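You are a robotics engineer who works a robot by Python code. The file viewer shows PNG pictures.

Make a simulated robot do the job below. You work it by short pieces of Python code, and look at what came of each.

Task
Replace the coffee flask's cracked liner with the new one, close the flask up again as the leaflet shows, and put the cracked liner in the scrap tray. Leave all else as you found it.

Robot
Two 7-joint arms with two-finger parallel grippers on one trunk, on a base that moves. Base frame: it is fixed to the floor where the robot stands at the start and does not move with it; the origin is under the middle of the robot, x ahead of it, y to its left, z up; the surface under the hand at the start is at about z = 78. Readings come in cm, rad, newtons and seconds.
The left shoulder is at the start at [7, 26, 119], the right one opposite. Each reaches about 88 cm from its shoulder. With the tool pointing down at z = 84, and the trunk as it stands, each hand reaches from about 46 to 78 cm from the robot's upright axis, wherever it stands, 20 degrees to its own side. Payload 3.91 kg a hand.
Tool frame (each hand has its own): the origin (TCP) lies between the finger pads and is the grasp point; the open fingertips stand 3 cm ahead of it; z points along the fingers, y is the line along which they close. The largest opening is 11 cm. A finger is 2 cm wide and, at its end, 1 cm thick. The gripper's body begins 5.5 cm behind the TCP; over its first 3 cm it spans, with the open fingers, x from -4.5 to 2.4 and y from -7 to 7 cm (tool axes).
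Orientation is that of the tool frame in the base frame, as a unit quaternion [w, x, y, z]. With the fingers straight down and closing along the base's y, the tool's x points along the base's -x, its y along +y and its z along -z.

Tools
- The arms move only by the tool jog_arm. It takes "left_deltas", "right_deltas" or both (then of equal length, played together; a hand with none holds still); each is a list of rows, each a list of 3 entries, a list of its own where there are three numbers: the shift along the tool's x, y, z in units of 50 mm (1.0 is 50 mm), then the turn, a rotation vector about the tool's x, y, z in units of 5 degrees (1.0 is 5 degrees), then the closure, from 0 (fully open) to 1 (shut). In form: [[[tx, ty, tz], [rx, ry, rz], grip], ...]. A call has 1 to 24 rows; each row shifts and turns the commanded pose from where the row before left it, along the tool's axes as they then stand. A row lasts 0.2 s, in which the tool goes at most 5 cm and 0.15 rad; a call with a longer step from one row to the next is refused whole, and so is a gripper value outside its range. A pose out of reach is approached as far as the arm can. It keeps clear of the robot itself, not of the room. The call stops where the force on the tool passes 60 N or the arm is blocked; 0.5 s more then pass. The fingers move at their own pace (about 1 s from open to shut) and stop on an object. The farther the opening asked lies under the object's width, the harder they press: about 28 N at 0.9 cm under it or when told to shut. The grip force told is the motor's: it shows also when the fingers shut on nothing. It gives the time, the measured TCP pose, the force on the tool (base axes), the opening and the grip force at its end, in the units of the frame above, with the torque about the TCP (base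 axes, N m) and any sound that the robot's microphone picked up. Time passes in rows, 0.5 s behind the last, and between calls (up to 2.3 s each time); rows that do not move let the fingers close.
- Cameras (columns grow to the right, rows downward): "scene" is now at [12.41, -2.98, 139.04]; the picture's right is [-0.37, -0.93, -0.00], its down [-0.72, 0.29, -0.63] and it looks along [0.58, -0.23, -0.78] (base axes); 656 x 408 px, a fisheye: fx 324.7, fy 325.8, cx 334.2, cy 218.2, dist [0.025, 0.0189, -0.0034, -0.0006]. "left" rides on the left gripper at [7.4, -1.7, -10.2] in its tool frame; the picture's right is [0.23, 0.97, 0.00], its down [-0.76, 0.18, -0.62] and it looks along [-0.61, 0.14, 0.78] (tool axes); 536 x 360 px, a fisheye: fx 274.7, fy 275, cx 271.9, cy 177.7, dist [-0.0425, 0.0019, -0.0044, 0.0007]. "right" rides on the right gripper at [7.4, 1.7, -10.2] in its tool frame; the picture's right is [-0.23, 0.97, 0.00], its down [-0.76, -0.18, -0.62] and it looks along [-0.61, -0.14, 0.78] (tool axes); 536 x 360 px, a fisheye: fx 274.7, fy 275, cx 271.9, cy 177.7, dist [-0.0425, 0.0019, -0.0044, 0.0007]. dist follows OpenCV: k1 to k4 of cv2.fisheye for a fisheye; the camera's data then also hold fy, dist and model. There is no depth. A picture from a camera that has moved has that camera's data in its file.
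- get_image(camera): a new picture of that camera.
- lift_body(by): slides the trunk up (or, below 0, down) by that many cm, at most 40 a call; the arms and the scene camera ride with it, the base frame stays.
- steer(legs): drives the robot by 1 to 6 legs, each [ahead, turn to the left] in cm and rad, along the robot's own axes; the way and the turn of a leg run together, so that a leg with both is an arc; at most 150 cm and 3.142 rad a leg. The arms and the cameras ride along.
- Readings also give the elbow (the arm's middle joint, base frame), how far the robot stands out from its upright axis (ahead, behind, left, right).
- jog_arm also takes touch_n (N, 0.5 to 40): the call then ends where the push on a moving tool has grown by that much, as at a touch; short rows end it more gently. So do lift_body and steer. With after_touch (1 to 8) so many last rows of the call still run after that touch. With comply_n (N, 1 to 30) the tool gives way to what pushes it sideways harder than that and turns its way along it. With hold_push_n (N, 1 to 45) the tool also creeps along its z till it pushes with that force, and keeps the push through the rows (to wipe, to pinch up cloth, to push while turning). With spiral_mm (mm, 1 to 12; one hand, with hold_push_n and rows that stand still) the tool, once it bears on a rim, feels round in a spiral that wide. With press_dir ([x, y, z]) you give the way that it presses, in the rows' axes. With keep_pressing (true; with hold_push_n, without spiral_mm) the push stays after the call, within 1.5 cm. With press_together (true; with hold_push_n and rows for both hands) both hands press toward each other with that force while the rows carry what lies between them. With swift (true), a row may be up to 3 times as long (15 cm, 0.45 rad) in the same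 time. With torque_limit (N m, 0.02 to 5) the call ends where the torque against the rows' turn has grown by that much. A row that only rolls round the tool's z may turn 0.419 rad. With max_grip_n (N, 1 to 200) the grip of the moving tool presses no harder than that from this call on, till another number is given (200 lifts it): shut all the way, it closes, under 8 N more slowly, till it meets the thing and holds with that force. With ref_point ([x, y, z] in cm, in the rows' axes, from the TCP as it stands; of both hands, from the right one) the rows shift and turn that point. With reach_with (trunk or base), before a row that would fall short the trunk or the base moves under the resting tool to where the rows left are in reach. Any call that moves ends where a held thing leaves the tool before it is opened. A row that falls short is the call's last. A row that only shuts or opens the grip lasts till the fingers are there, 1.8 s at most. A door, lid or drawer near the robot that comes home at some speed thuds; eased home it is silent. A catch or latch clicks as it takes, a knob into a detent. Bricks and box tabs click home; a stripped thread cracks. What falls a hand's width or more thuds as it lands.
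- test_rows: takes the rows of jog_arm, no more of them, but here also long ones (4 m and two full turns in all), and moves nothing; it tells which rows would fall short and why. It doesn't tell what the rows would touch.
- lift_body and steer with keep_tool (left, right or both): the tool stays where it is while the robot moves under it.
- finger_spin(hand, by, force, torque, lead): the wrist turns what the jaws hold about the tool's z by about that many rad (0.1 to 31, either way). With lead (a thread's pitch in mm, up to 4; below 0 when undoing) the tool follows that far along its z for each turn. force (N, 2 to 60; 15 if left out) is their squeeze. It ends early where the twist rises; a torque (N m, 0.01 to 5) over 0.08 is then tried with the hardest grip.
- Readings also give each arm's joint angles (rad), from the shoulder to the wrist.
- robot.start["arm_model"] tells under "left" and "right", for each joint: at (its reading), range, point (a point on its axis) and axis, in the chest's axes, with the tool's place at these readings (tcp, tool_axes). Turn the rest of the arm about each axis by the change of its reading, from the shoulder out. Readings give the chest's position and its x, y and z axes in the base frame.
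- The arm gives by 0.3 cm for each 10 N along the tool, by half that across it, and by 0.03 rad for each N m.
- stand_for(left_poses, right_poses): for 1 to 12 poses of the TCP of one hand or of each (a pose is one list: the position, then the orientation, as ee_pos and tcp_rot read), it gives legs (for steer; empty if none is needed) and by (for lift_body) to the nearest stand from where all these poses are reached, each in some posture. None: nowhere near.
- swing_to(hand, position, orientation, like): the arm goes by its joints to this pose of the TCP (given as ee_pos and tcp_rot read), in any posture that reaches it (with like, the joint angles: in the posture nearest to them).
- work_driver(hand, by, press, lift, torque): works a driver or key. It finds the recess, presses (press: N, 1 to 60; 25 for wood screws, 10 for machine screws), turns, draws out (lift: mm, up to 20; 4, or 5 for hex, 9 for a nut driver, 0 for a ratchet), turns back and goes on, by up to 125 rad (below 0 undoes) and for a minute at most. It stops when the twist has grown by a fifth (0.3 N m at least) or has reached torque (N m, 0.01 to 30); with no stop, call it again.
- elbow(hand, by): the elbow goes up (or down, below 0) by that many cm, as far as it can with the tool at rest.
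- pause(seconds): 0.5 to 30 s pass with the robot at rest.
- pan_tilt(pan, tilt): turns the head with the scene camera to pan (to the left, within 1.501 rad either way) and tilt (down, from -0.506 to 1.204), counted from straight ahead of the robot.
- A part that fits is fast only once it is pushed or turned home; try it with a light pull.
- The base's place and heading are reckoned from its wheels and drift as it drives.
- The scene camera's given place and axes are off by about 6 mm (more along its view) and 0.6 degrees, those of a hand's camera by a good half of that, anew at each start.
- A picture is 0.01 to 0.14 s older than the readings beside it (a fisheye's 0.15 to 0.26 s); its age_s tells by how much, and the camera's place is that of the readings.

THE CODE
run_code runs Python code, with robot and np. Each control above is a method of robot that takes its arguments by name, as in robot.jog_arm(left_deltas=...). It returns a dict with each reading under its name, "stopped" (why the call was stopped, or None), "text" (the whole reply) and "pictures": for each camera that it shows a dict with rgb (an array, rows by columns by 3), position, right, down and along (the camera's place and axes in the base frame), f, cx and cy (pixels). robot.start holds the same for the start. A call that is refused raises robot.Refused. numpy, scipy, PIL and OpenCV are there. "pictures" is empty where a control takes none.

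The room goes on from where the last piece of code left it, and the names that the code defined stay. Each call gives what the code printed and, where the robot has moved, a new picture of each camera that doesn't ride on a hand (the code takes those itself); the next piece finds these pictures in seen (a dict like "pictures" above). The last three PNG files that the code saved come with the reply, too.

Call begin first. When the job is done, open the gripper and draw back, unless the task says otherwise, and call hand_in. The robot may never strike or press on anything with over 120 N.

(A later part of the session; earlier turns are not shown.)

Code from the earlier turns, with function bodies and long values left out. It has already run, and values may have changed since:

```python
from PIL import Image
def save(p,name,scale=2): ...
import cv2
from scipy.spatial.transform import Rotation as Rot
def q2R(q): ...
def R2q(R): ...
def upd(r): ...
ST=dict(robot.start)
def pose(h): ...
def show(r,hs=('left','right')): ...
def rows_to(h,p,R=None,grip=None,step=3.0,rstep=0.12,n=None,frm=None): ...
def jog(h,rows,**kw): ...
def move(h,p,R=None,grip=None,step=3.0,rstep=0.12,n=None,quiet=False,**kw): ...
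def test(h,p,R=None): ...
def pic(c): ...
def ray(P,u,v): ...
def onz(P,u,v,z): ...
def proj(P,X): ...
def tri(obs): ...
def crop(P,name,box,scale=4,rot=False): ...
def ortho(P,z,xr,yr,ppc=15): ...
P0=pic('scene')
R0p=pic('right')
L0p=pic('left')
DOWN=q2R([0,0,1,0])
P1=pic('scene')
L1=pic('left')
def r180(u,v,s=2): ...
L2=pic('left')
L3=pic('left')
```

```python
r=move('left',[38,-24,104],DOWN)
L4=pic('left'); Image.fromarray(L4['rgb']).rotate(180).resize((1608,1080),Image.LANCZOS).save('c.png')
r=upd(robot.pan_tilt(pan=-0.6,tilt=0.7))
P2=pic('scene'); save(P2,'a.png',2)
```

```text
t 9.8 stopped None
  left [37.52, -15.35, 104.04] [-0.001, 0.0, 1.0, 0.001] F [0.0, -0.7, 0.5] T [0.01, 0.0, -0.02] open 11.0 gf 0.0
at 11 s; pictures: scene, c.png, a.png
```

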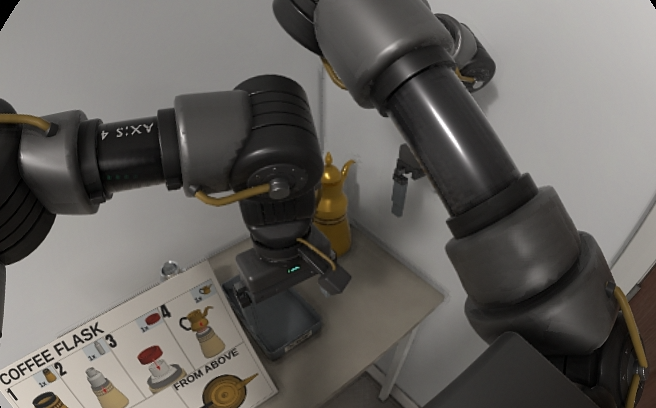

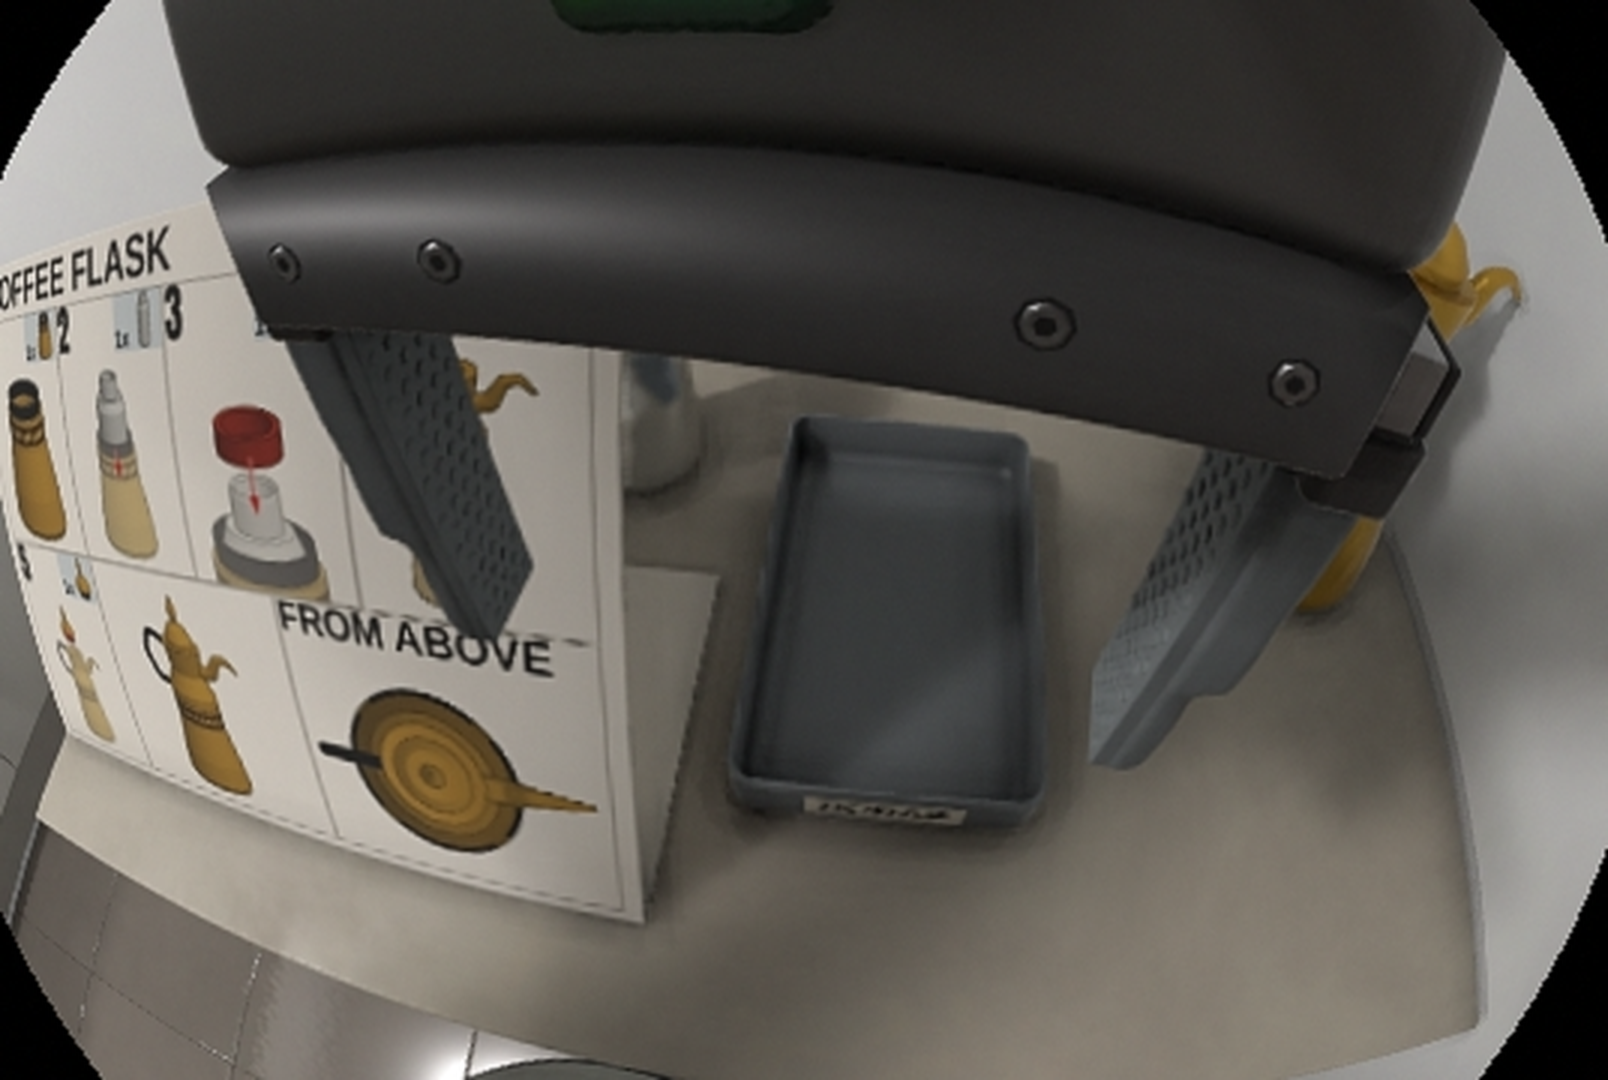

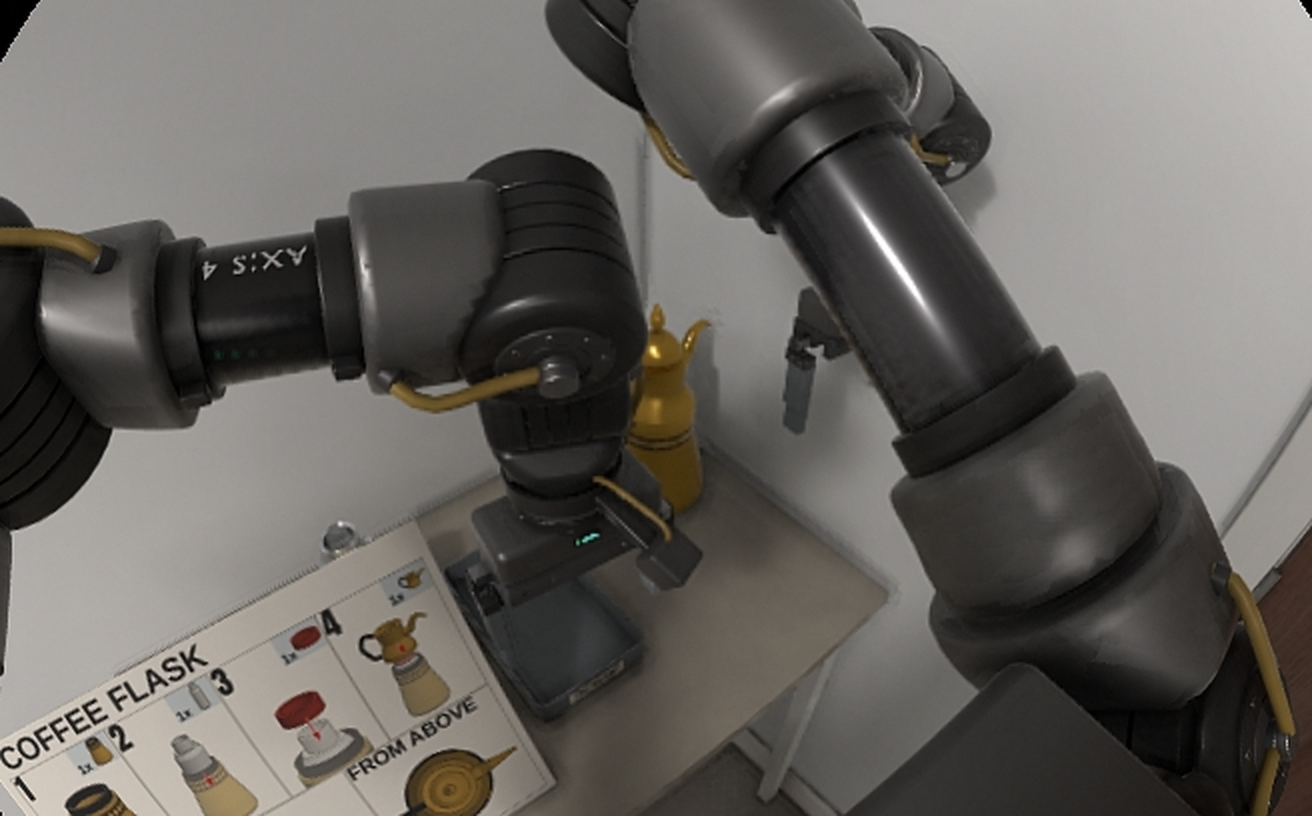

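```python
print(ST['text'])
test('left',[38,-24,104],DOWN)
def T(name,obs):
    X,e=tri(obs); print(name,X.round(1),e); return X
T('tab FR',[(P0,988/2,510/2),(P1,1166/2,660/2),(L4,*r180(1480,1025,3)),(R0p,409/2,3/2)])
T('tab FL',[(P1,371/2,646/2),(L2,*r180(266,980,3)),(L3,*r180(128,887,3)),(L4,*r180(38,817,3))])
T('leaf FR',[(P1,795/2,612/2),(L2,*r180(1141,1003,3)),(L3,*r180(923,972,3)),(L4,*r180(644,922,3))])
T('leaf base BR',[(L4,*r180(719,575,3)),(R0p,1043/2,175/2)])
T('finial',[(P0,802/2,173/2),(P1,1141/2,258/2),(L3,*r180(1604,226,3)),(P2,657/2,304/2)])
T('spout tip',[(P0,852/2,201/2),(L4,*r180(1520,300,3)),(P1,1170/2,306/2)])
T('leaf TL',[(P0,80/2,533/2),(L2,*r180(177,270,3)),(L3,*r180(55,250,3))])
for n,(u,v) in dict(tBL=(793,420),tBR=(1028,436),tFR=(1042,800),tFL=(732,775)).items(): print(n,onz(L4,*r180(u,v,3),81.5).round(1))
for n,(P,u,v) in dict(a=(R0p,409/2,3/2),b=(R0p,586/2,455/2),c=(R0p,935/2,372/2),d=(R0p,1040/2,338/2),e=(P1,840/2,320/2),f=(P1,1030/2,335/2)).items(): print(n,onz(P,u,v,78).round(1))
o=[ortho(P,78,(20,85),(-62,10),8) for P in (P1,R0p)]
Image.fromarray(np.hstack(o)).save('a.png')
```

```text
time_s: 11.3
left_ee_pos: [37.52, -15.35, 104.05]
left_tcp_rot: [0.0, 0.0, 1.0, 0.0]
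left_contact_force: [0.0, 0.6, -0.2]
left_torque: [0.01, 0.0, -0.03]
left_opening: 11.0
left_grasp_force: 0.2
left_joint angles: [2.023, -0.389, -1.649, 1.499, -1.342, 0.435, -2.789]
left_elbow: [37.29, 8.61, 133.59]
right_ee_pos: [43.01, -46.62, 107.19]
right_tcp_rot: [0.0, 0.0, 1.0, -0.001]
right_contact_force: [0.4, 0.2, -0.3]
right_torque: [-0.04, 0.02, 0.01]
right_opening: 10.99
right_grasp_force: 0.0
right_joint angles: [2.22, -0.143, 1.906, 1.991, 1.087, 0.49, 2.854]
right_elbow: [37.71, -23.57, 141.05]
trunk travel left (down, up): [-70.0, 24.0]
robot x, y, heading: [-0.06, -0.04, 0.003]
stands out: [47.9, 28.4, 33.4, 53.5]
chest position: [0.04, 0.01, 118.99]
chest axes: [[1.0, 0.0, -0.0002], [0.0, 1.0, 0.0003], [0.0002, -0.0003, 1.0]]
head pan, tilt: [-0.6, 0.698]
left hand would fall short: row 1, 2, 3, 4, 5, 6 (row 1: the arm would meet the robot's body; short by 1.4 cm and 0.0 rad; no clear posture reaches the last pose from here; it does with the tool turned by [-0.524, 0.0, 0.0] rad about the base axes; with reach_with the robot looks for a place from which the rows are in reach)
tab FR [ 33.7 -53.5  77.7] [0.68, 1.14, 1.41, 0.48]
tab FL [25.  33.3 77.6] [0.54, 0.3, 0.02, 0.29]
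leaf FR [35.9 -8.8 78.5] [0.88, 0.38, 0.22, 0.34]
leaf base BR [ 48.1 -10.1  89.4] [0.63, 0.63]
finial [ 62.4 -37.5 107.9] [0.06, 0.64, 0.29, 0.58]
spout tip [ 64.5 -46.7 101.1] [0.5, 0.72, 0.72]
leaf TL [ 45.8  33.3 104.9] [0.21, 0.31, 0.13]
tBL [64.5 -9.1 81.5]
tBR [ 66.6 -23.   81.5]
tFR [ 44.2 -24.9  81.5]
tFL [ 42.7 -11.5  81.5]
a [ 33.5 -53.9  78. ]
b [ 80.5 -50.6  78. ]
c [78.9 -7.4 78. ]
d [78.1 13.3 78. ]
e [ 78.3 -12.7  78. ]
f [ 81.4 -42.   78. ]
at 11 s; pictures: scene, a.png
```

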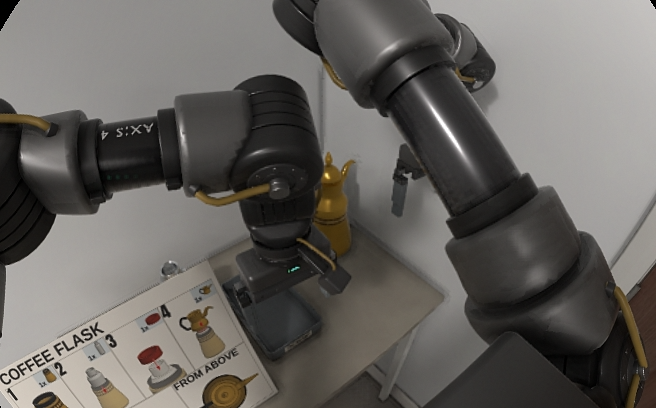

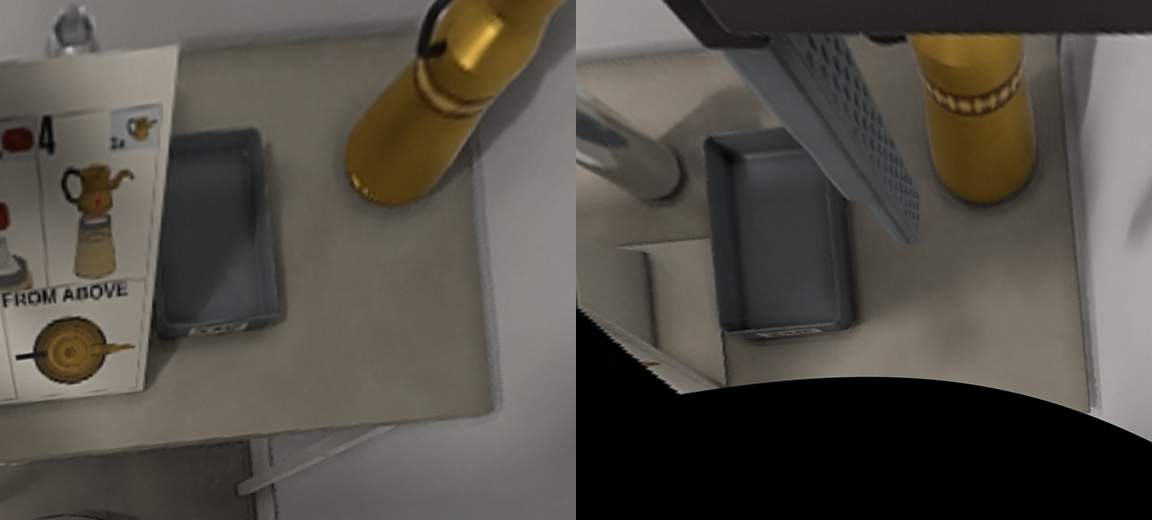

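```python
r=move('left',[35,5,110],DOWN)
for n,(P,u,v) in dict(r1=(P1,921/2,690/2),r2=(P1,930/2,800/2),b1=(P1,200/2,520/2),b2=(P1,340/2,531/2),r3=(P0,800/2,635/2),r4=(P0,865/2,735/2)).items(): print(n,onz(P,u,v,0).round(1))
r=upd(robot.pan_tilt(pan=-1.4,tilt=0.9)); Pa=pic('scene'); save(Pa,'a.png',2)
r=upd(robot.pan_tilt(pan=1.4,tilt=0.7)); Pb=pic('scene'); save(Pb,'b.png',1)
r=upd(robot.pan_tilt(pan=-0.5,tilt=0.7)); P3=pic('scene'); save(P3,'c.png',2)
```

```text
t 13.5 stopped None
  left [34.88, 5.05, 109.89] [0.0, 0.0, 1.0, 0.0] F [0.3, -0.1, 0.0] T [0.04, -0.02, 0.0] open 11.0 gf 0.0
r1 [ 51.1 -49.6   0. ]
r2 [ 26.8 -52.1   0. ]
b1 [ 62.6 142.8   0. ]
b2 [68.9 95.1  0. ]
r3 [ 51.4 -50.9   0. ]
r4 [ 24.2 -53.3   0. ]
at 20 s; pictures: scene, a.png, b.png, c.png
```

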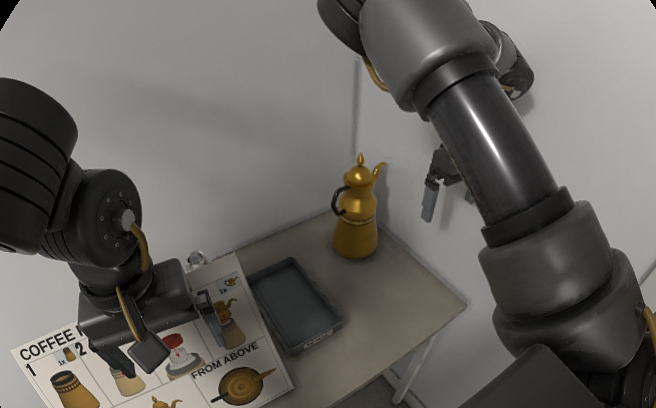

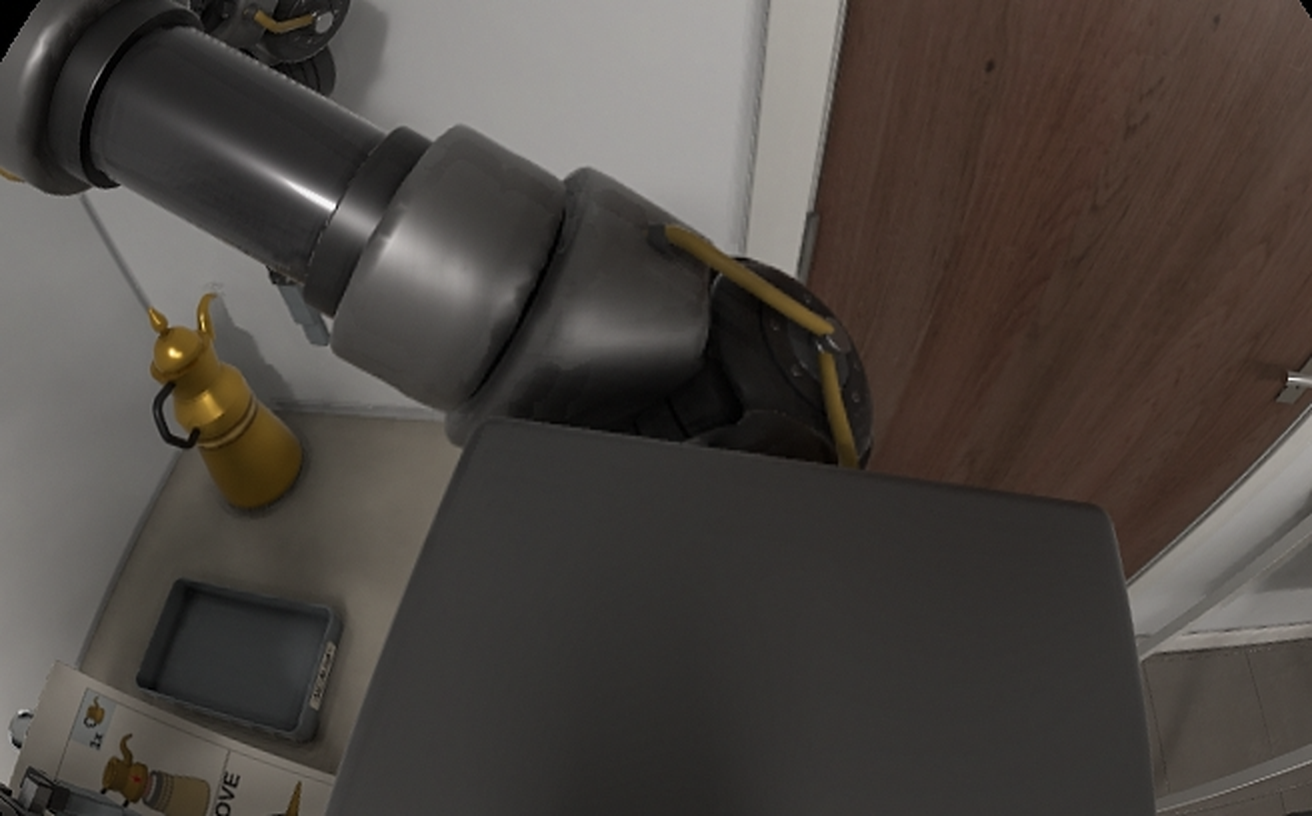

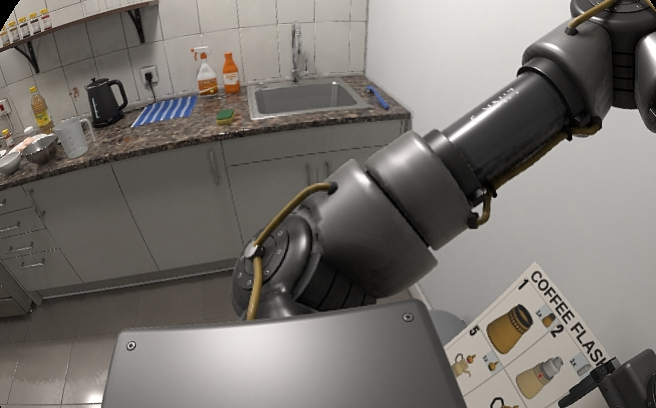

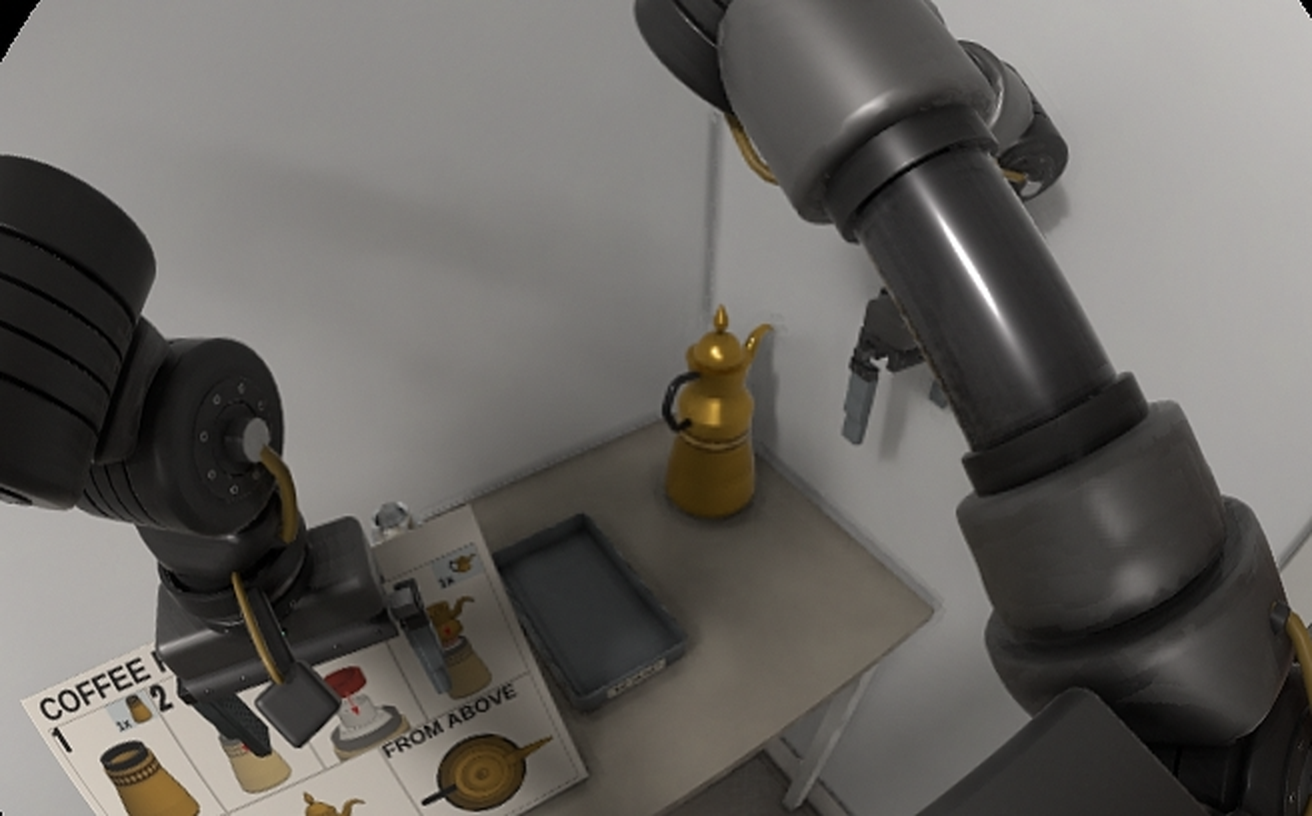

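```python
r=move('right',[43,-34,107],DOWN)
print(r['right_joint angles'],r['right_elbow'],r['stands out'])
AM=robot.start['arm_model']
def fk(h,q,chest=None):
    m=AM[h]
    if chest is None: cp=np.array(ST['chest position']);cR=np.array(ST['chest axes']).T
    else: cp,cR=chest
    R=np.eye(3);t=np.zeros(3);pts=[];axs=[]
    for i in range(7):
        p=np.array(m['point'][i]);a=np.array(m['axis'][i]);a=a/np.linalg.norm(a)
        pts.append(cp+cR@(R@p+t));axs.append(cR@R@a)
        Ri=Rot.from_rotvec(a*(q[i]-m['at'][i])).as_matrix()
        t=R@(p-Ri@p)+t;R=R@Ri
    return cp+cR@(R@np.array(m['tcp'])+t), cR@R@np.array(m['tool_axes']).T, np.array(pts), np.array(axs)
for h in ('left','right'):
    p,R,pts,axs=fk(h,ST[h+'_joint angles']); print(h,p.round(2),ST[h+'_ee_pos'],R2q(Rot.from_matrix(R))); print(pts.round(1))
R1=pic('right'); Image.fromarray(R1['rgb']).rotate(180).resize((1608,1080),Image.LANCZOS).save('c.png')
```

```text
t 22.2 stopped None
  right [42.91, -34.04, 107.07] [0.0, 0.001, 1.0, -0.001] F [-0.5, -0.8, 0.0] T [0.01, -0.03, -0.01] open 10.99 gf 0.1
[2.512, -0.288, 2.419, 2.187, 0.686, 0.482, 2.99] [30.64, -17.3, 147.4] [47.5, 28.4, 36.0, 41.0]
left [ 34.92   5.09 109.82] [34.94, 5.14, 109.9] [np.float64(-5.791606435987993e-05), np.float64(-0.0012040899429141955), np.float64(0.9999992593038497), np.float64(0.00016794311776015958)]
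[[  7.   18.8 118.9]
 [  7.   26.1 118.9]
 [ 16.   27.9 125.6]
 [ 37.4  29.1 141.5]
 [ 31.7   7.2 135.5]
 [ 34.9   5.1 128.8]
 [ 34.9   5.1 123.3]]
right [ 42.92 -34.02 107.03] [42.91, -34.04, 107.07] [np.float64(0.000807901106084614), np.float64(0.0008008515616615115), np.float64(0.99999901782932), np.float64(-0.0008187020057482399)]
[[  7.  -18.7 118.9]
 [  7.  -26.  118.9]
 [ 13.4 -22.8 127.7]
 [ 30.6 -17.2 147.3]
 [ 39.3 -33.4 132.9]
 [ 42.9 -34.  126. ]
 [ 42.9 -34.  120.5]]
at 22 s; pictures: scene, c.png
```

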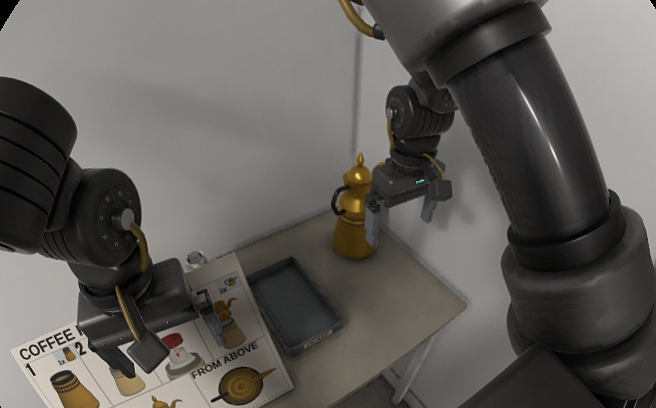

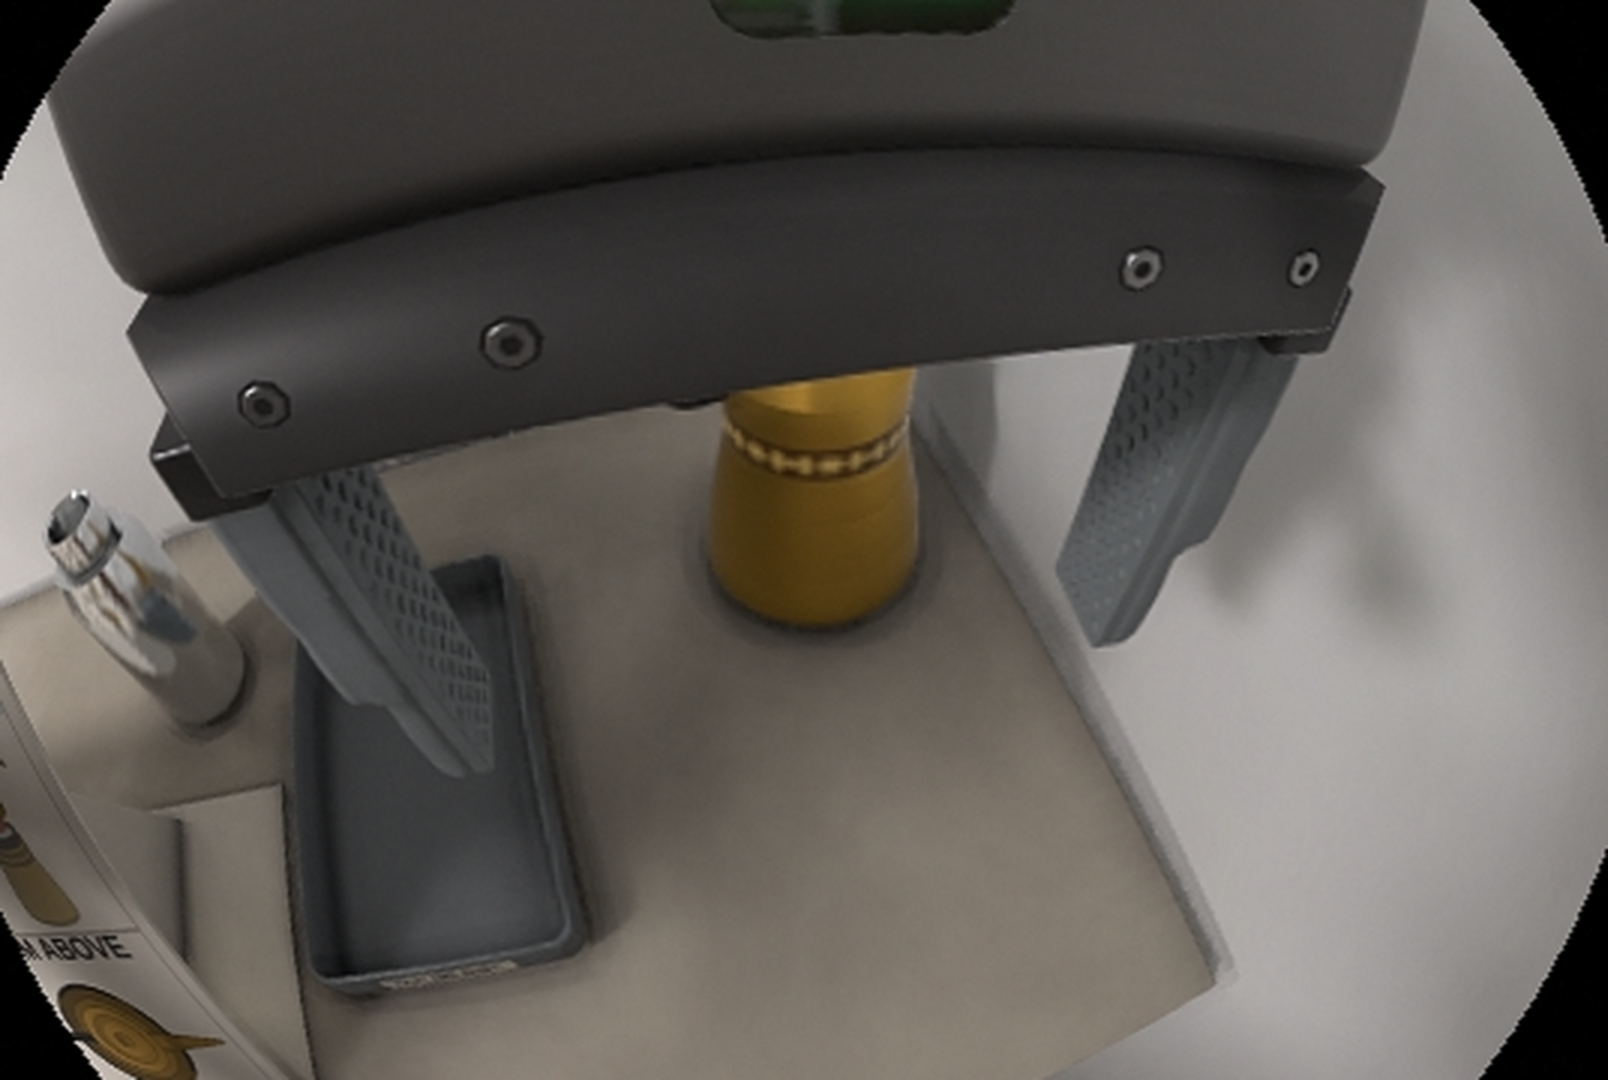

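```python
def Rz(d): return Rot.from_euler('z',d,degrees=True)
def Ry(d): return Rot.from_euler('y',d,degrees=True)
def Rx(d): return Rot.from_euler('x',d,degrees=True)
for p,a in (([50,-34,108],-30),([52,-34,104],-40),([52,-32,106],-35)):
    test('right',p,Ry(a)*DOWN)
```

```text
every row is in reach
every row is in reach
every row is in reach
at 22 s; pictures: scene
```

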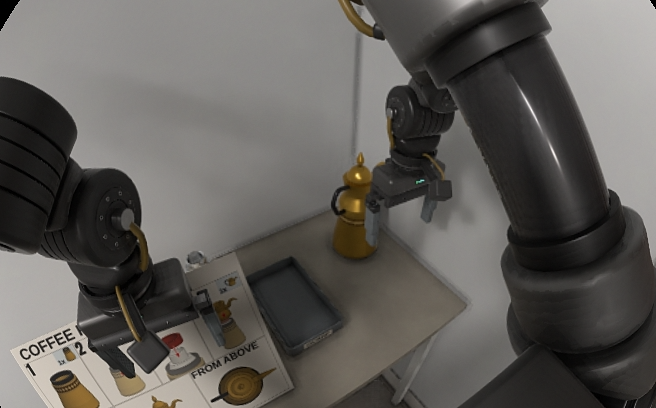

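```python
def sv(P,name,s=3,rot=True):
    im=Image.fromarray(P['rgb'])
    if rot: im=im.rotate(180)
    im.resize((im.width*s,im.height*s),Image.LANCZOS).save(name)
r=move('right',[49,-36,105],Ry(-45)*DOWN)
print(r['right_joint angles'],r['right_elbow'],r['stands out'])
R2=pic('right'); sv(R2,'c.png')
```

```text
t 24.2 stopped None
  right [49.1, -36.08, 105.12] [0.384, -0.001, 0.923, 0.0] F [0.4, 0.7, 0.0] T [0.0, -0.02, 0.01] open 10.99 gf 0.0
[2.354, -0.094, 2.337, 2.449, 1.025, -0.565, 2.517] [35.17, -24.49, 144.33] [51.9, 28.4, 36.1, 44.7]
at 24 s; pictures: scene, c.png
```

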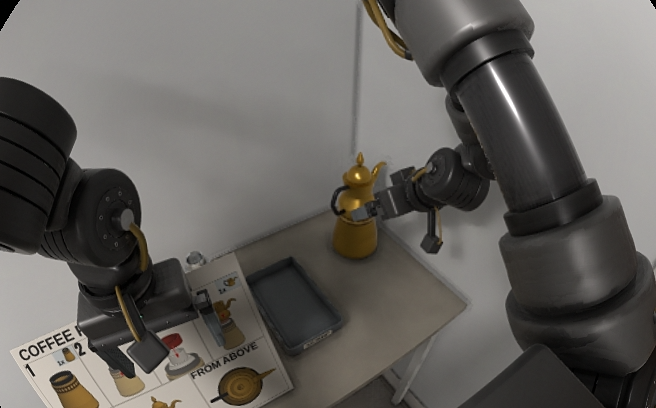

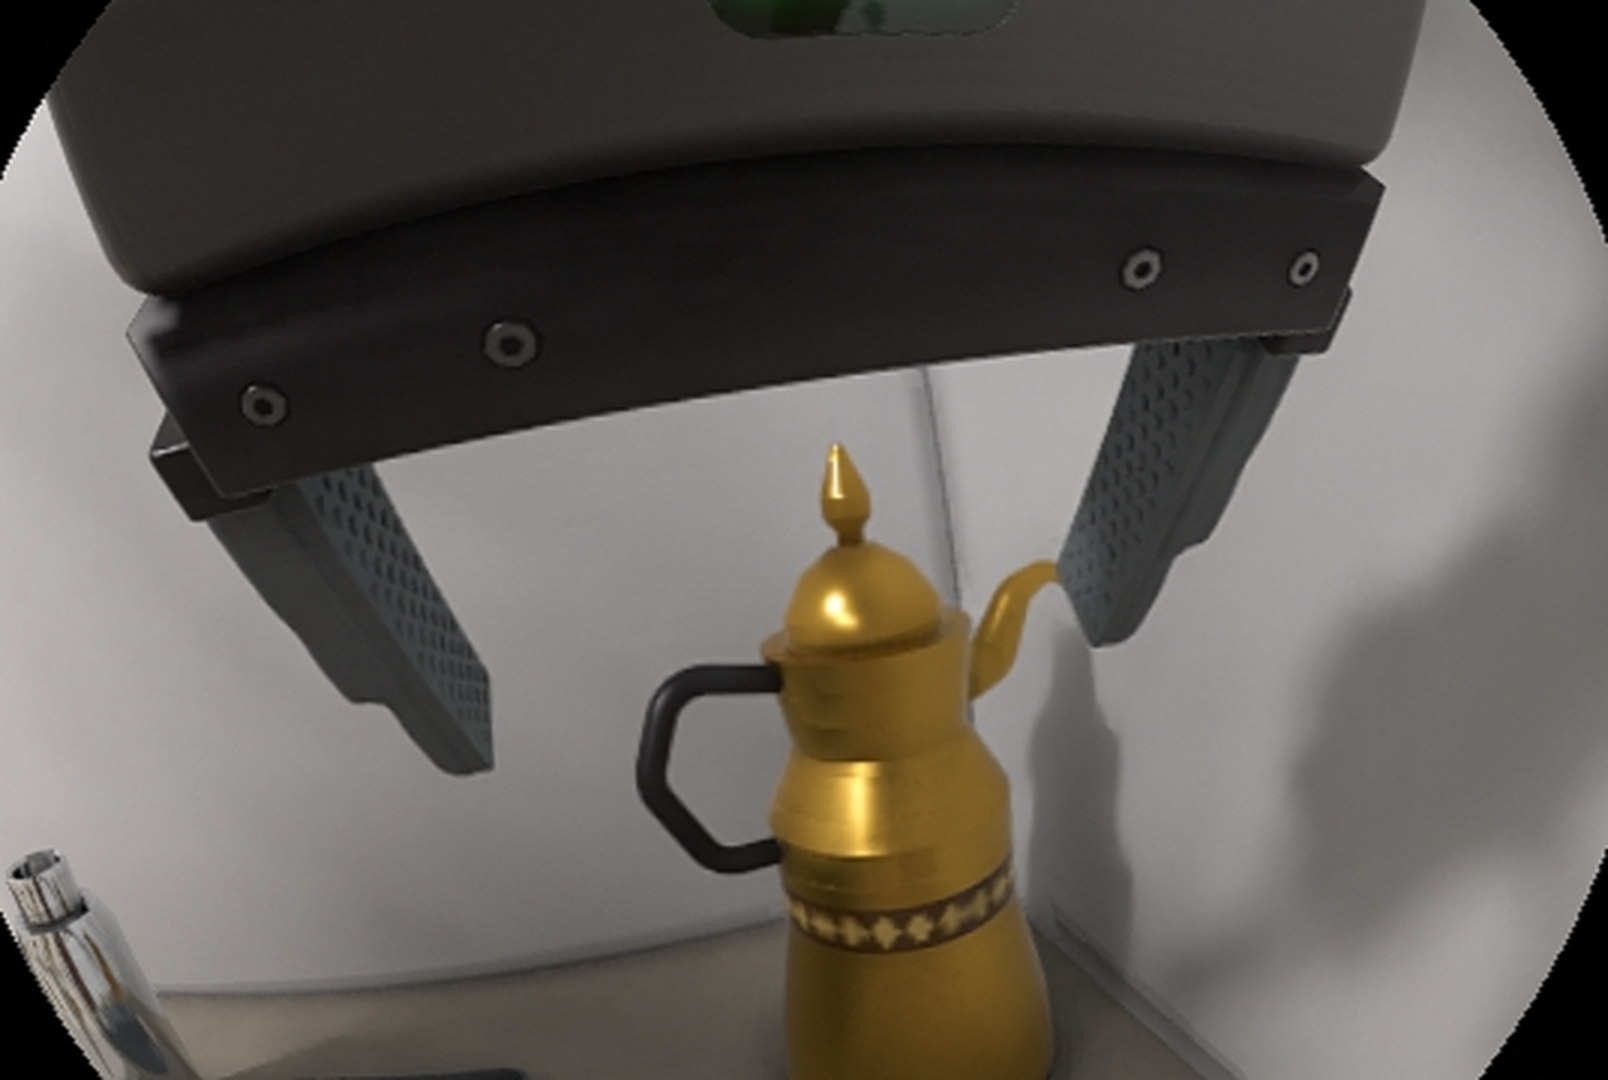

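```python
from PIL import ImageDraw
def r180(u,v,s=3): return (536-(u+0.5)/s-0.5,360-(v+0.5)/s-0.5)
def sc(u,v,s=2): return ((u+0.5)/s-0.5,(v+0.5)/s-0.5)
fin=T('finial',[(P0,*sc(802,173)),(P3,*sc(722,305)),(R2,*r180(837,442)),(Pa,*sc(151,309)),(L3,*r180(1604,226))])
def fitc(pts):
    pts=np.array(pts)[:,:2];A=np.c_[2*pts,np.ones(len(pts))];b=(pts**2).sum(1);s=np.linalg.lstsq(A,b,rcond=None)[0]
    return s[:2].round(2),np.sqrt(s[2]+s[0]**2+s[1]**2).round(2)
print(fitc([onz(R1,*r180(u,v),78) for u,v in [(708,545),(718,580),(750,612),(810,629),(870,616),(905,585),(918,545)]]))
def side(P,c,w=12,zr=(76,112),ppc=25,grid=True):
    o=np.array(P['position']);d=np.array([c[0]-o[0],c[1]-o[1],0]);d/=np.linalg.norm(d);e=np.array([d[1],-d[0],0])
    s=np.arange(-w,w,1/ppc);z=np.arange(zr[1],zr[0],-1/ppc)
    Z,Sg=np.meshgrid(z,s,indexing='ij')
    X=np.array([c[0],c[1],0])+Sg.ravel()[:,None]*e+Z.ravel()[:,None]*np.array([0,0,1.])
    uv=proj(P,X).astype(np.float32)
    im=Image.fromarray(cv2.remap(P['rgb'],uv[:,0].reshape(Z.shape),uv[:,1].reshape(Z.shape),cv2.INTER_CUBIC))
    if grid:
        dr=ImageDraw.Draw(im)
        for zz in range(int(np.ceil(zr[0])),int(zr[1])+1):
            y=(zr[1]-zz)*ppc;dr.line([(0,y),(12 if zz%2 else 20,y)],fill=(255,0,0))
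            if zz%2==0: dr.text((22,y-5),str(zz),fill=(255,0,0))
            for ss in range(-int(w),int(w)+1):
                x=(ss+w)*ppc; dr.ellipse([x-1,y-1,x+1,y+1],fill=(0,0,255) if ss else (255,0,0))
    return np.array(im)
Image.fromarray(np.hstack([side(R2,(63.5,-38.7)),side(P3,(63.5,-38.7))])).save('a.png')
T('liner top',[(R2,*r180(33,865)),(R1,*r180(68,517)),(P2,*sc(339,536)),(P1,*sc(742,293))])
print(fitc([onz(R1,*r180(u,v),78) for u,v in [(185,722),(205,725),(228,712),(241,690),(244,665)]]))
```

```text
finial [ 64.9 -39.9 106.7] [0.82, 0.49, 0.75, 0.5, 0.88]
(array([ 65.76, -40.93]), np.float64(6.41))
liner top [63.2  0.6 94.7] [0.35, 0.22, 0.53, 0.74]
(array([62.98,  0.19]), np.float64(3.17))
at 24 s; pictures: a.png
```

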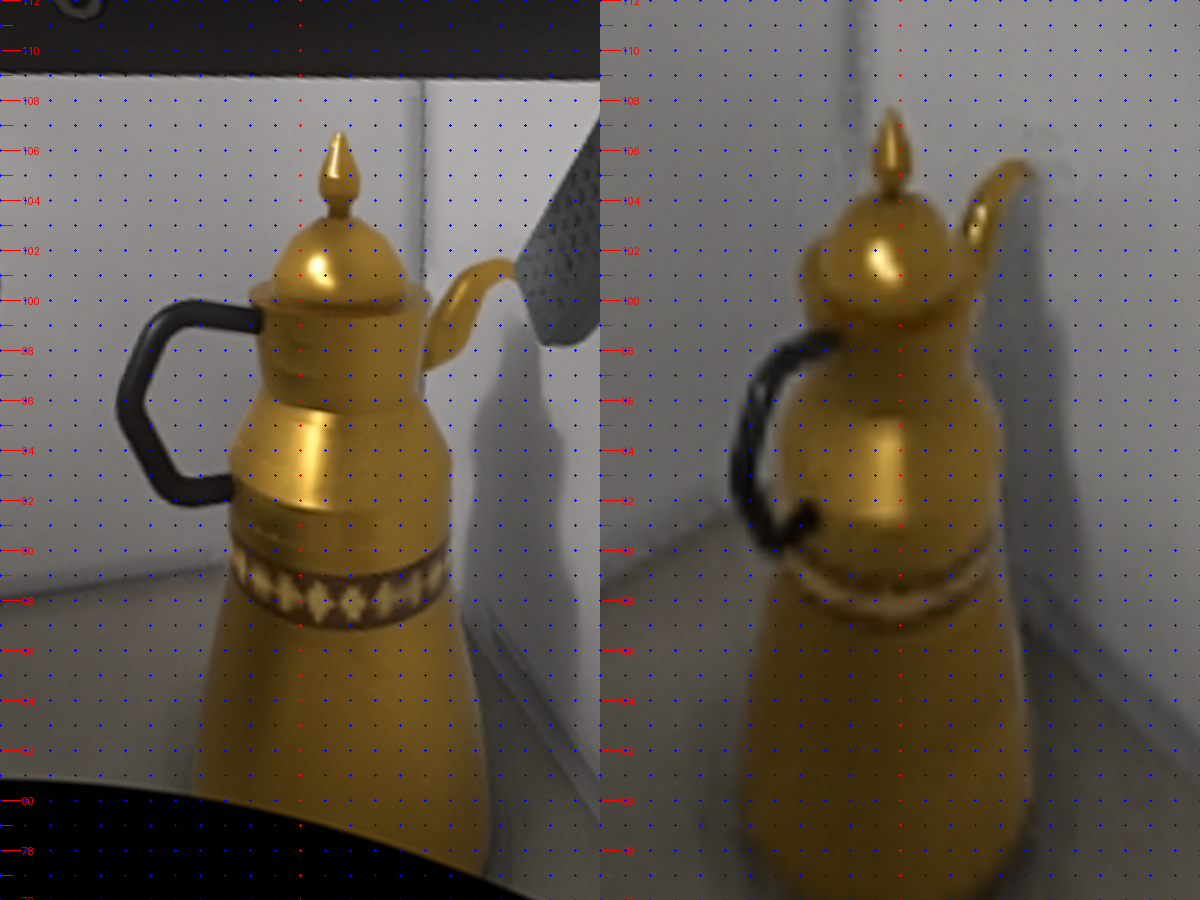

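```python
from scipy.optimize import least_squares
TH=np.radians(5.7);U=np.array([np.cos(TH),np.sin(TH),0]);V=np.array([-np.sin(TH),np.cos(TH),0])
ROOM=dict(c=np.array([33.6,-53.5,78.]),U=U,V=V)   # table's front right corner
def tuv(X):
    X=np.atleast_2d(X)-ROOM['c'];return np.stack([X@ROOM['U'],X@ROOM['V'],X[:,2]],1)
def xyz(u,v,h): return ROOM['c']+u*ROOM['U']+v*ROOM['V']+np.array([0,0,h])
print('flask',tuv([65.3,-40.5,78]),'liner',tuv([63,0.3,78]),'leaf',tuv(np.array([[35.9,-8.8,78.5],[45.8,33.3,104.9]])),'tray',tuv(np.array([[64.5,-9.1,81.5],[66.6,-23,81.5],[44.2,-24.9,81.5],[42.7,-11.5,81.5]])))
def dbox(P,lo,hi):
    d=np.maximum(np.maximum(np.array(lo)-P,P-np.array(hi)),0);return np.linalg.norm(d,axis=1)
def clear(X):
    P=tuv(X);out={}
    out['rwall']=P[:,1]+0.5
    out['bwall']=47.8-P[:,0]
    out['table']=dbox(P,[0,0,-3],[47.5,87.5,0])
    a=np.array([6.6,0.3]);b=np.array([20.8,26.9]);q=P[:,[0,2]];t=np.clip((q-a)@(b-a)/((b-a)@(b-a)),0,1)
    d2=np.linalg.norm(q-a-t[:,None]*(b-a),axis=1);dv=np.maximum(np.maximum(44-P[:,1],P[:,1]-86),0)
    out['leaf']=np.hypot(d2,dv)
    return out
def spheres(h,q,chest=None):
    p,R,pts,axs=fk(h,q,chest);C=[];r=[]
    for a,b,rad,n in ((pts[1],pts[3],7.5,5),(pts[3],pts[5],6.5,5),(pts[5],pts[6],5.5,2)):
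        for t in np.linspace(0,1,n): C.append(a+(b-a)*t);r.append(rad)
    for l,rad in (([-1,4,-8],3.8),([-1,-4,-8],3.8),([7.6,-1.7 if h=='left' else 1.7,-11.2],3.0),([0,5.5,1.5],1.5),([0,-5.5,1.5],1.5)):
        C.append(p+R@np.array(l));r.append(rad)
    return np.array(C),np.array(r)
def armclear(h,q=None,chest=None):
    if q is None:q=ST[h+'_joint angles']
    C,r=spheres(h,q,chest);return {k:round(float((v-r).min()),1) for k,v in clear(C).items()}
def chestat(x,y,hd,z): return np.array([x,y,z]),Rot.from_euler('z',hd).as_matrix()
def ik(h,p,R,q0,chest=None,it=60):
    q=np.array(q0,float);rg=np.array(AM[h]['range']);Rm=R.as_matrix();p=np.array(p,float)
    for _ in range(it):
        pc,Rc,pts,axs=fk(h,q,chest)
        e=np.r_[(p-pc)/30,Rot.from_matrix(Rm@Rc.T).as_rotvec()]
        if np.linalg.norm(e)<1e-3: return q,True
        J=np.vstack([np.cross(axs,pc-pts).T/30,axs.T])
        free=np.ones(7,bool)
        for k in range(3):
            Jf=J*free;dq=Jf.T@np.linalg.solve(Jf@Jf.T+1e-3*np.eye(6),e)
            bad=((q+dq<rg[:,0])&(q<=rg[:,0]+1e-6))|((q+dq>rg[:,1])&(q>=rg[:,1]-1e-6))
            if not (bad&free).any():break
            free&=~bad
        m=np.abs(dq).max()
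        if m>0.4:dq*=0.4/m
        q=np.clip(q+dq,rg[:,0],rg[:,1])
    return q,False
rng=np.random.default_rng(0)
def iks(h,p,R,chest=None,n=20):
    rg=np.array(AM[h]['range']);out=[]
    for _ in range(n):
        q,ok=ik(h,p,R,rng.uniform(rg[:,0],rg[:,1]),chest,40)
        if ok:
            c=armclear(h,q,chest);mg=np.minimum(q-rg[:,0],rg[:,1]-q).min()
            out.append((q,c,mg))
    return out
def HOR(yaw,pitch=0):  # camera on top; pitch>0 points down
    return Rz(yaw)*Ry(pitch)*Rot.from_matrix(np.array([[0,0,1],[0,-1,0],[1,0,0]]).T)
def DN(yaw): return Rz(yaw)*DOWN
np.set_printoptions(precision=2,suppress=True,linewidth=170)
ch=chestat(3,-8,-0.5,119)
for nm,h,p,R in (('F0','right',[63.5,-40.3,88.5],HOR(-5)),('W','right',[45,-36,88.5],HOR(-5))):
    print(nm)
    for q,c,mg in iks(h,p,R,ch,25): print(q,c,round(mg,2),fk(h,q,ch)[2][3])
```

```text
flask [[32.83441831  9.78728634  0.        ]] liner [[34.59803629 50.61398902  0.        ]] leaf [[ 6.72822062 44.25054855  0.5       ]
 [20.76063223 85.15912253 26.9       ]] tray [[35.157014   41.11148704  3.5       ]
 [35.86608618 27.07164314  3.5       ]
 [13.38813388 27.40579995  3.5       ]
 [13.22643518 40.88852422  3.5       ]]
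F0
[ 0.42 -0.03 -0.61  1.39  0.16 -0.22 -2.96] {'rwall': 3.5, 'bwall': 12.7, 'table': 3.1, 'leaf': 23.8} 0.04 [ 13.7  -40.22  85.62]
[ 0.42 -0.03 -0.61  1.39  0.16 -0.22 -2.96] {'rwall': 3.5, 'bwall': 12.7, 'table': 3.1, 'leaf': 23.8} 0.05 [ 13.71 -40.3   85.64]
[ 0.46  0.02 -0.71  1.38  0.23 -0.23 -2.88] {'rwall': 3.5, 'bwall': 12.7, 'table': 3.3, 'leaf': 23.8} 0.12 [ 13.89 -42.15  86.13]
[ 0.41 -0.04 -0.58  1.39  0.14 -0.22 -2.98] {'rwall': 3.5, 'bwall': 12.7, 'table': 3.0, 'leaf': 23.8} 0.02 [ 13.67 -39.74  85.53]
[ 0.41 -0.05 -0.56  1.39  0.13 -0.21 -3.  ] {'rwall': 3.5, 'bwall': 12.7, 'table': 3.0, 'leaf': 23.8} 0.01 [ 13.66 -39.36  85.46]
[ 0.79  0.21 -1.41  1.34  0.64 -0.4  -2.38] {'rwall': -3.5, 'bwall': 12.7, 'table': 4.0, 'leaf': 23.8} 0.62 [ 17.9  -51.56  92.78]
[ 0.31 -0.36 -0.03  1.38 -0.26 -0.24  2.86] {'rwall': 3.5, 'bwall': 12.7, 'table': 3.0, 'leaf': 20.3} 0.04 [ 15.24 -29.12  86.29]
[ 0.42 -0.03 -0.61  1.39  0.16 -0.22 -2.96] {'rwall': 3.5, 'bwall': 12.7, 'table': 3.1, 'leaf': 23.8} 0.04 [ 13.7  -40.23  85.63]
[ 1.36  0.04 -2.56  1.28  0.96 -0.96 -1.51] {'rwall': -4.5, 'bwall': 12.7, 'table': 4.0, 'leaf': 23.8} 0.0 [ 28.77 -51.5  108.5 ]
[ 1.21  0.15 -2.25  1.28  0.94 -0.77 -1.79] {'rwall': -6.3, 'bwall': 12.7, 'table': 4.0, 'leaf': 23.8} 0.32 [ 25.64 -53.58 104.01]
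[ 0.31 -0.4   0.04  1.38 -0.31 -0.25  2.81] {'rwall': 3.5, 'bwall': 12.7, 'table': 3.2, 'leaf': 19.8} 0.01 [ 15.66 -28.05  86.71]
W
[ 0.23  0.35 -1.1   2.    0.7  -0.39 -3.  ] {'rwall': 1.9, 'bwall': 30.7, 'table': 5.0, 'leaf': 19.0} 0.0 [  0.03 -47.89  83.77]
[-0.21 -0.4   0.02  2.01 -0.51 -0.37  2.9 ] {'rwall': 9.6, 'bwall': 30.7, 'table': 5.0, 'leaf': 19.0} 0.0 [  0.07 -19.25  84.26]
[-0.18 -0.17 -0.25  2.01 -0.19 -0.34  3.  ] {'rwall': 9.6, 'bwall': 30.7, 'table': 5.0, 'leaf': 19.0} 0.0 [ -3.14 -26.32  81.86]
[ 1.47 -0.05 -2.52  1.99 -0.93 -2.01  0.21] {'rwall': -2.0, 'bwall': 30.7, 'table': 5.0, 'leaf': 19.0} 0.0 [ 31.18 -48.71 112.83]
[-0.19 -0.2  -0.21  2.01 -0.24 -0.35  2.99] {'rwall': 9.6, 'bwall': 30.7, 'table': 5.0, 'leaf': 19.0} 0.02 [ -2.8  -25.12  82.14]
[-0.18 -0.18 -0.24  2.01 -0.22 -0.34  2.99] {'rwall': 9.6, 'bwall': 30.7, 'table': 5.0, 'leaf': 19.0} 0.01 [ -2.98 -25.79  81.98]
[ 0.77  0.39 -1.93  1.95  1.39 -0.56 -2.82] {'rwall': -7.4, 'bwall': 30.7, 'table': 5.0, 'leaf': 19.0} 0.08 [ 12.32 -56.05  92.23]
[ 0.22  0.35 -1.1   2.    0.69 -0.39 -3.  ] {'rwall': 2.0, 'bwall': 30.7, 'table': 5.0, 'leaf': 19.0} 0.0 [ -0.04 -47.79  83.73]
[-0.18 -0.18 -0.24  2.01 -0.21 -0.34  3.  ] {'rwall': 9.6, 'bwall': 30.7, 'table': 5.0, 'leaf': 19.0} 0.01 [ -3.02 -25.93  81.95]
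at 24 s; pictures: none, as the robot has not moved
```

```python
def sim(h,targets,q=None,chest=None,frm=None,verbose=True):
    q=np.array(ST[h+'_joint angles'] if q is None else q)
    p0,R0,_,_=fk(h,q,chest);R0=Rot.from_matrix(R0)
    for p,R in targets:
        p=np.array(p,float);rv=(R0.inv()*R).as_rotvec();n=max(2,int(max(np.linalg.norm(p-p0)/3,np.linalg.norm(rv)/0.15)))
        mc={};okall=True
        for i in range(1,n+1):
            q,ok=ik(h,p0+(p-p0)*i/n,R0*Rot.from_rotvec(rv*i/n),q,chest);okall&=ok
            for k,v in armclear(h,q,chest).items(): mc[k]=min(mc.get(k,1e9),v)
        if verbose: print(p,okall,q,mc,'elbow',fk(h,q,chest)[2][3])
        p0,R0=p,R
    return q
for yaw in (-30,0,30):
    print(yaw);sim('right',[([52,-36,114],DN(yaw)),([65.3,-40.5,114],DN(yaw)),([65.3,-40.5,98],DN(yaw))])
T('spout',[(P0,*sc(852,201)),(L4,*r180(1520,300)),(Pa,*sc(216,294)),(P3,*sc(772,329))])
T('handle out',[(R2,*r180(638,768)),(P3,*sc(664,412)),(L3,*r180(1462,335))])
```

```text
-30
[ 52. -36. 114.] False [2.71 0.05 2.57 1.98 0.29 0.68 3.  ] {'rwall': 1.7, 'bwall': 26.6, 'table': 25.6, 'leaf': 21.4} elbow [ 25.24 -29.36 152.04]
[ 65.3 -40.5 114. ] False [ 2.5  -0.05  2.57  1.68  0.09  0.75  3.  ] {'rwall': -3.6, 'bwall': 20.5, 'table': 31.7, 'leaf': 30.9} elbow [ 31.81 -25.81 147.66]
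[ 65.3 -40.5  98. ] False [2.29 0.04 2.57 1.85 0.3  0.27 3.  ] {'rwall': -3.5, 'bwall': 21.4, 'table': 17.6, 'leaf': 30.5} elbow [ 37.04 -29.26 141.89]
0
[ 52. -36. 114.] False [ 2.59 -0.1   2.57  1.83  0.52  0.77  3.  ] {'rwall': 7.0, 'bwall': 23.2, 'table': 26.0, 'leaf': 21.4} elbow [ 29.02 -23.93 149.78]
[ 65.3 -40.5 114. ] False [2.37 0.03 2.57 1.38 0.52 0.89 3.  ] {'rwall': 0.8, 'bwall': 14.0, 'table': 31.7, 'leaf': 25.6} elbow [ 35.13 -28.88 144.25]
[ 65.3 -40.5  98. ] False [2.12 0.05 2.57 1.42 0.56 0.6  3.  ] {'rwall': 0.9, 'bwall': 13.6, 'table': 16.9, 'leaf': 29.1} elbow [ 40.58 -29.5  136.27]
30
[ 52. -36. 114.] True [ 2.43 -0.24  2.27  1.73  1.    0.75  2.78] {'rwall': 8.5, 'bwall': 21.3, 'table': 25.6, 'leaf': 21.3} elbow [ 32.98 -19.32 145.79]
[ 65.3 -40.5 114. ] False [2.24 0.1  2.57 1.03 0.9  1.08 3.  ] {'rwall': 3.4, 'bwall': 9.2, 'table': 32.7, 'leaf': 24.5} elbow [ 38.01 -31.48 140.11]
[ 65.3 -40.5  98. ] False [1.98 0.05 2.5  1.11 0.83 0.76 2.93] {'rwall': 3.3, 'bwall': 8.5, 'table': 17.0, 'leaf': 27.4} elbow [ 42.52 -29.82 131.77]
spout [ 66.9 -49.  100.1] [0.58, 0.56, 0.67, 0.64]
handle out [ 62.7 -31.4  97.4] [0.44, 0.84, 0.77]
at 24 s; pictures: none, as the robot has not moved
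```

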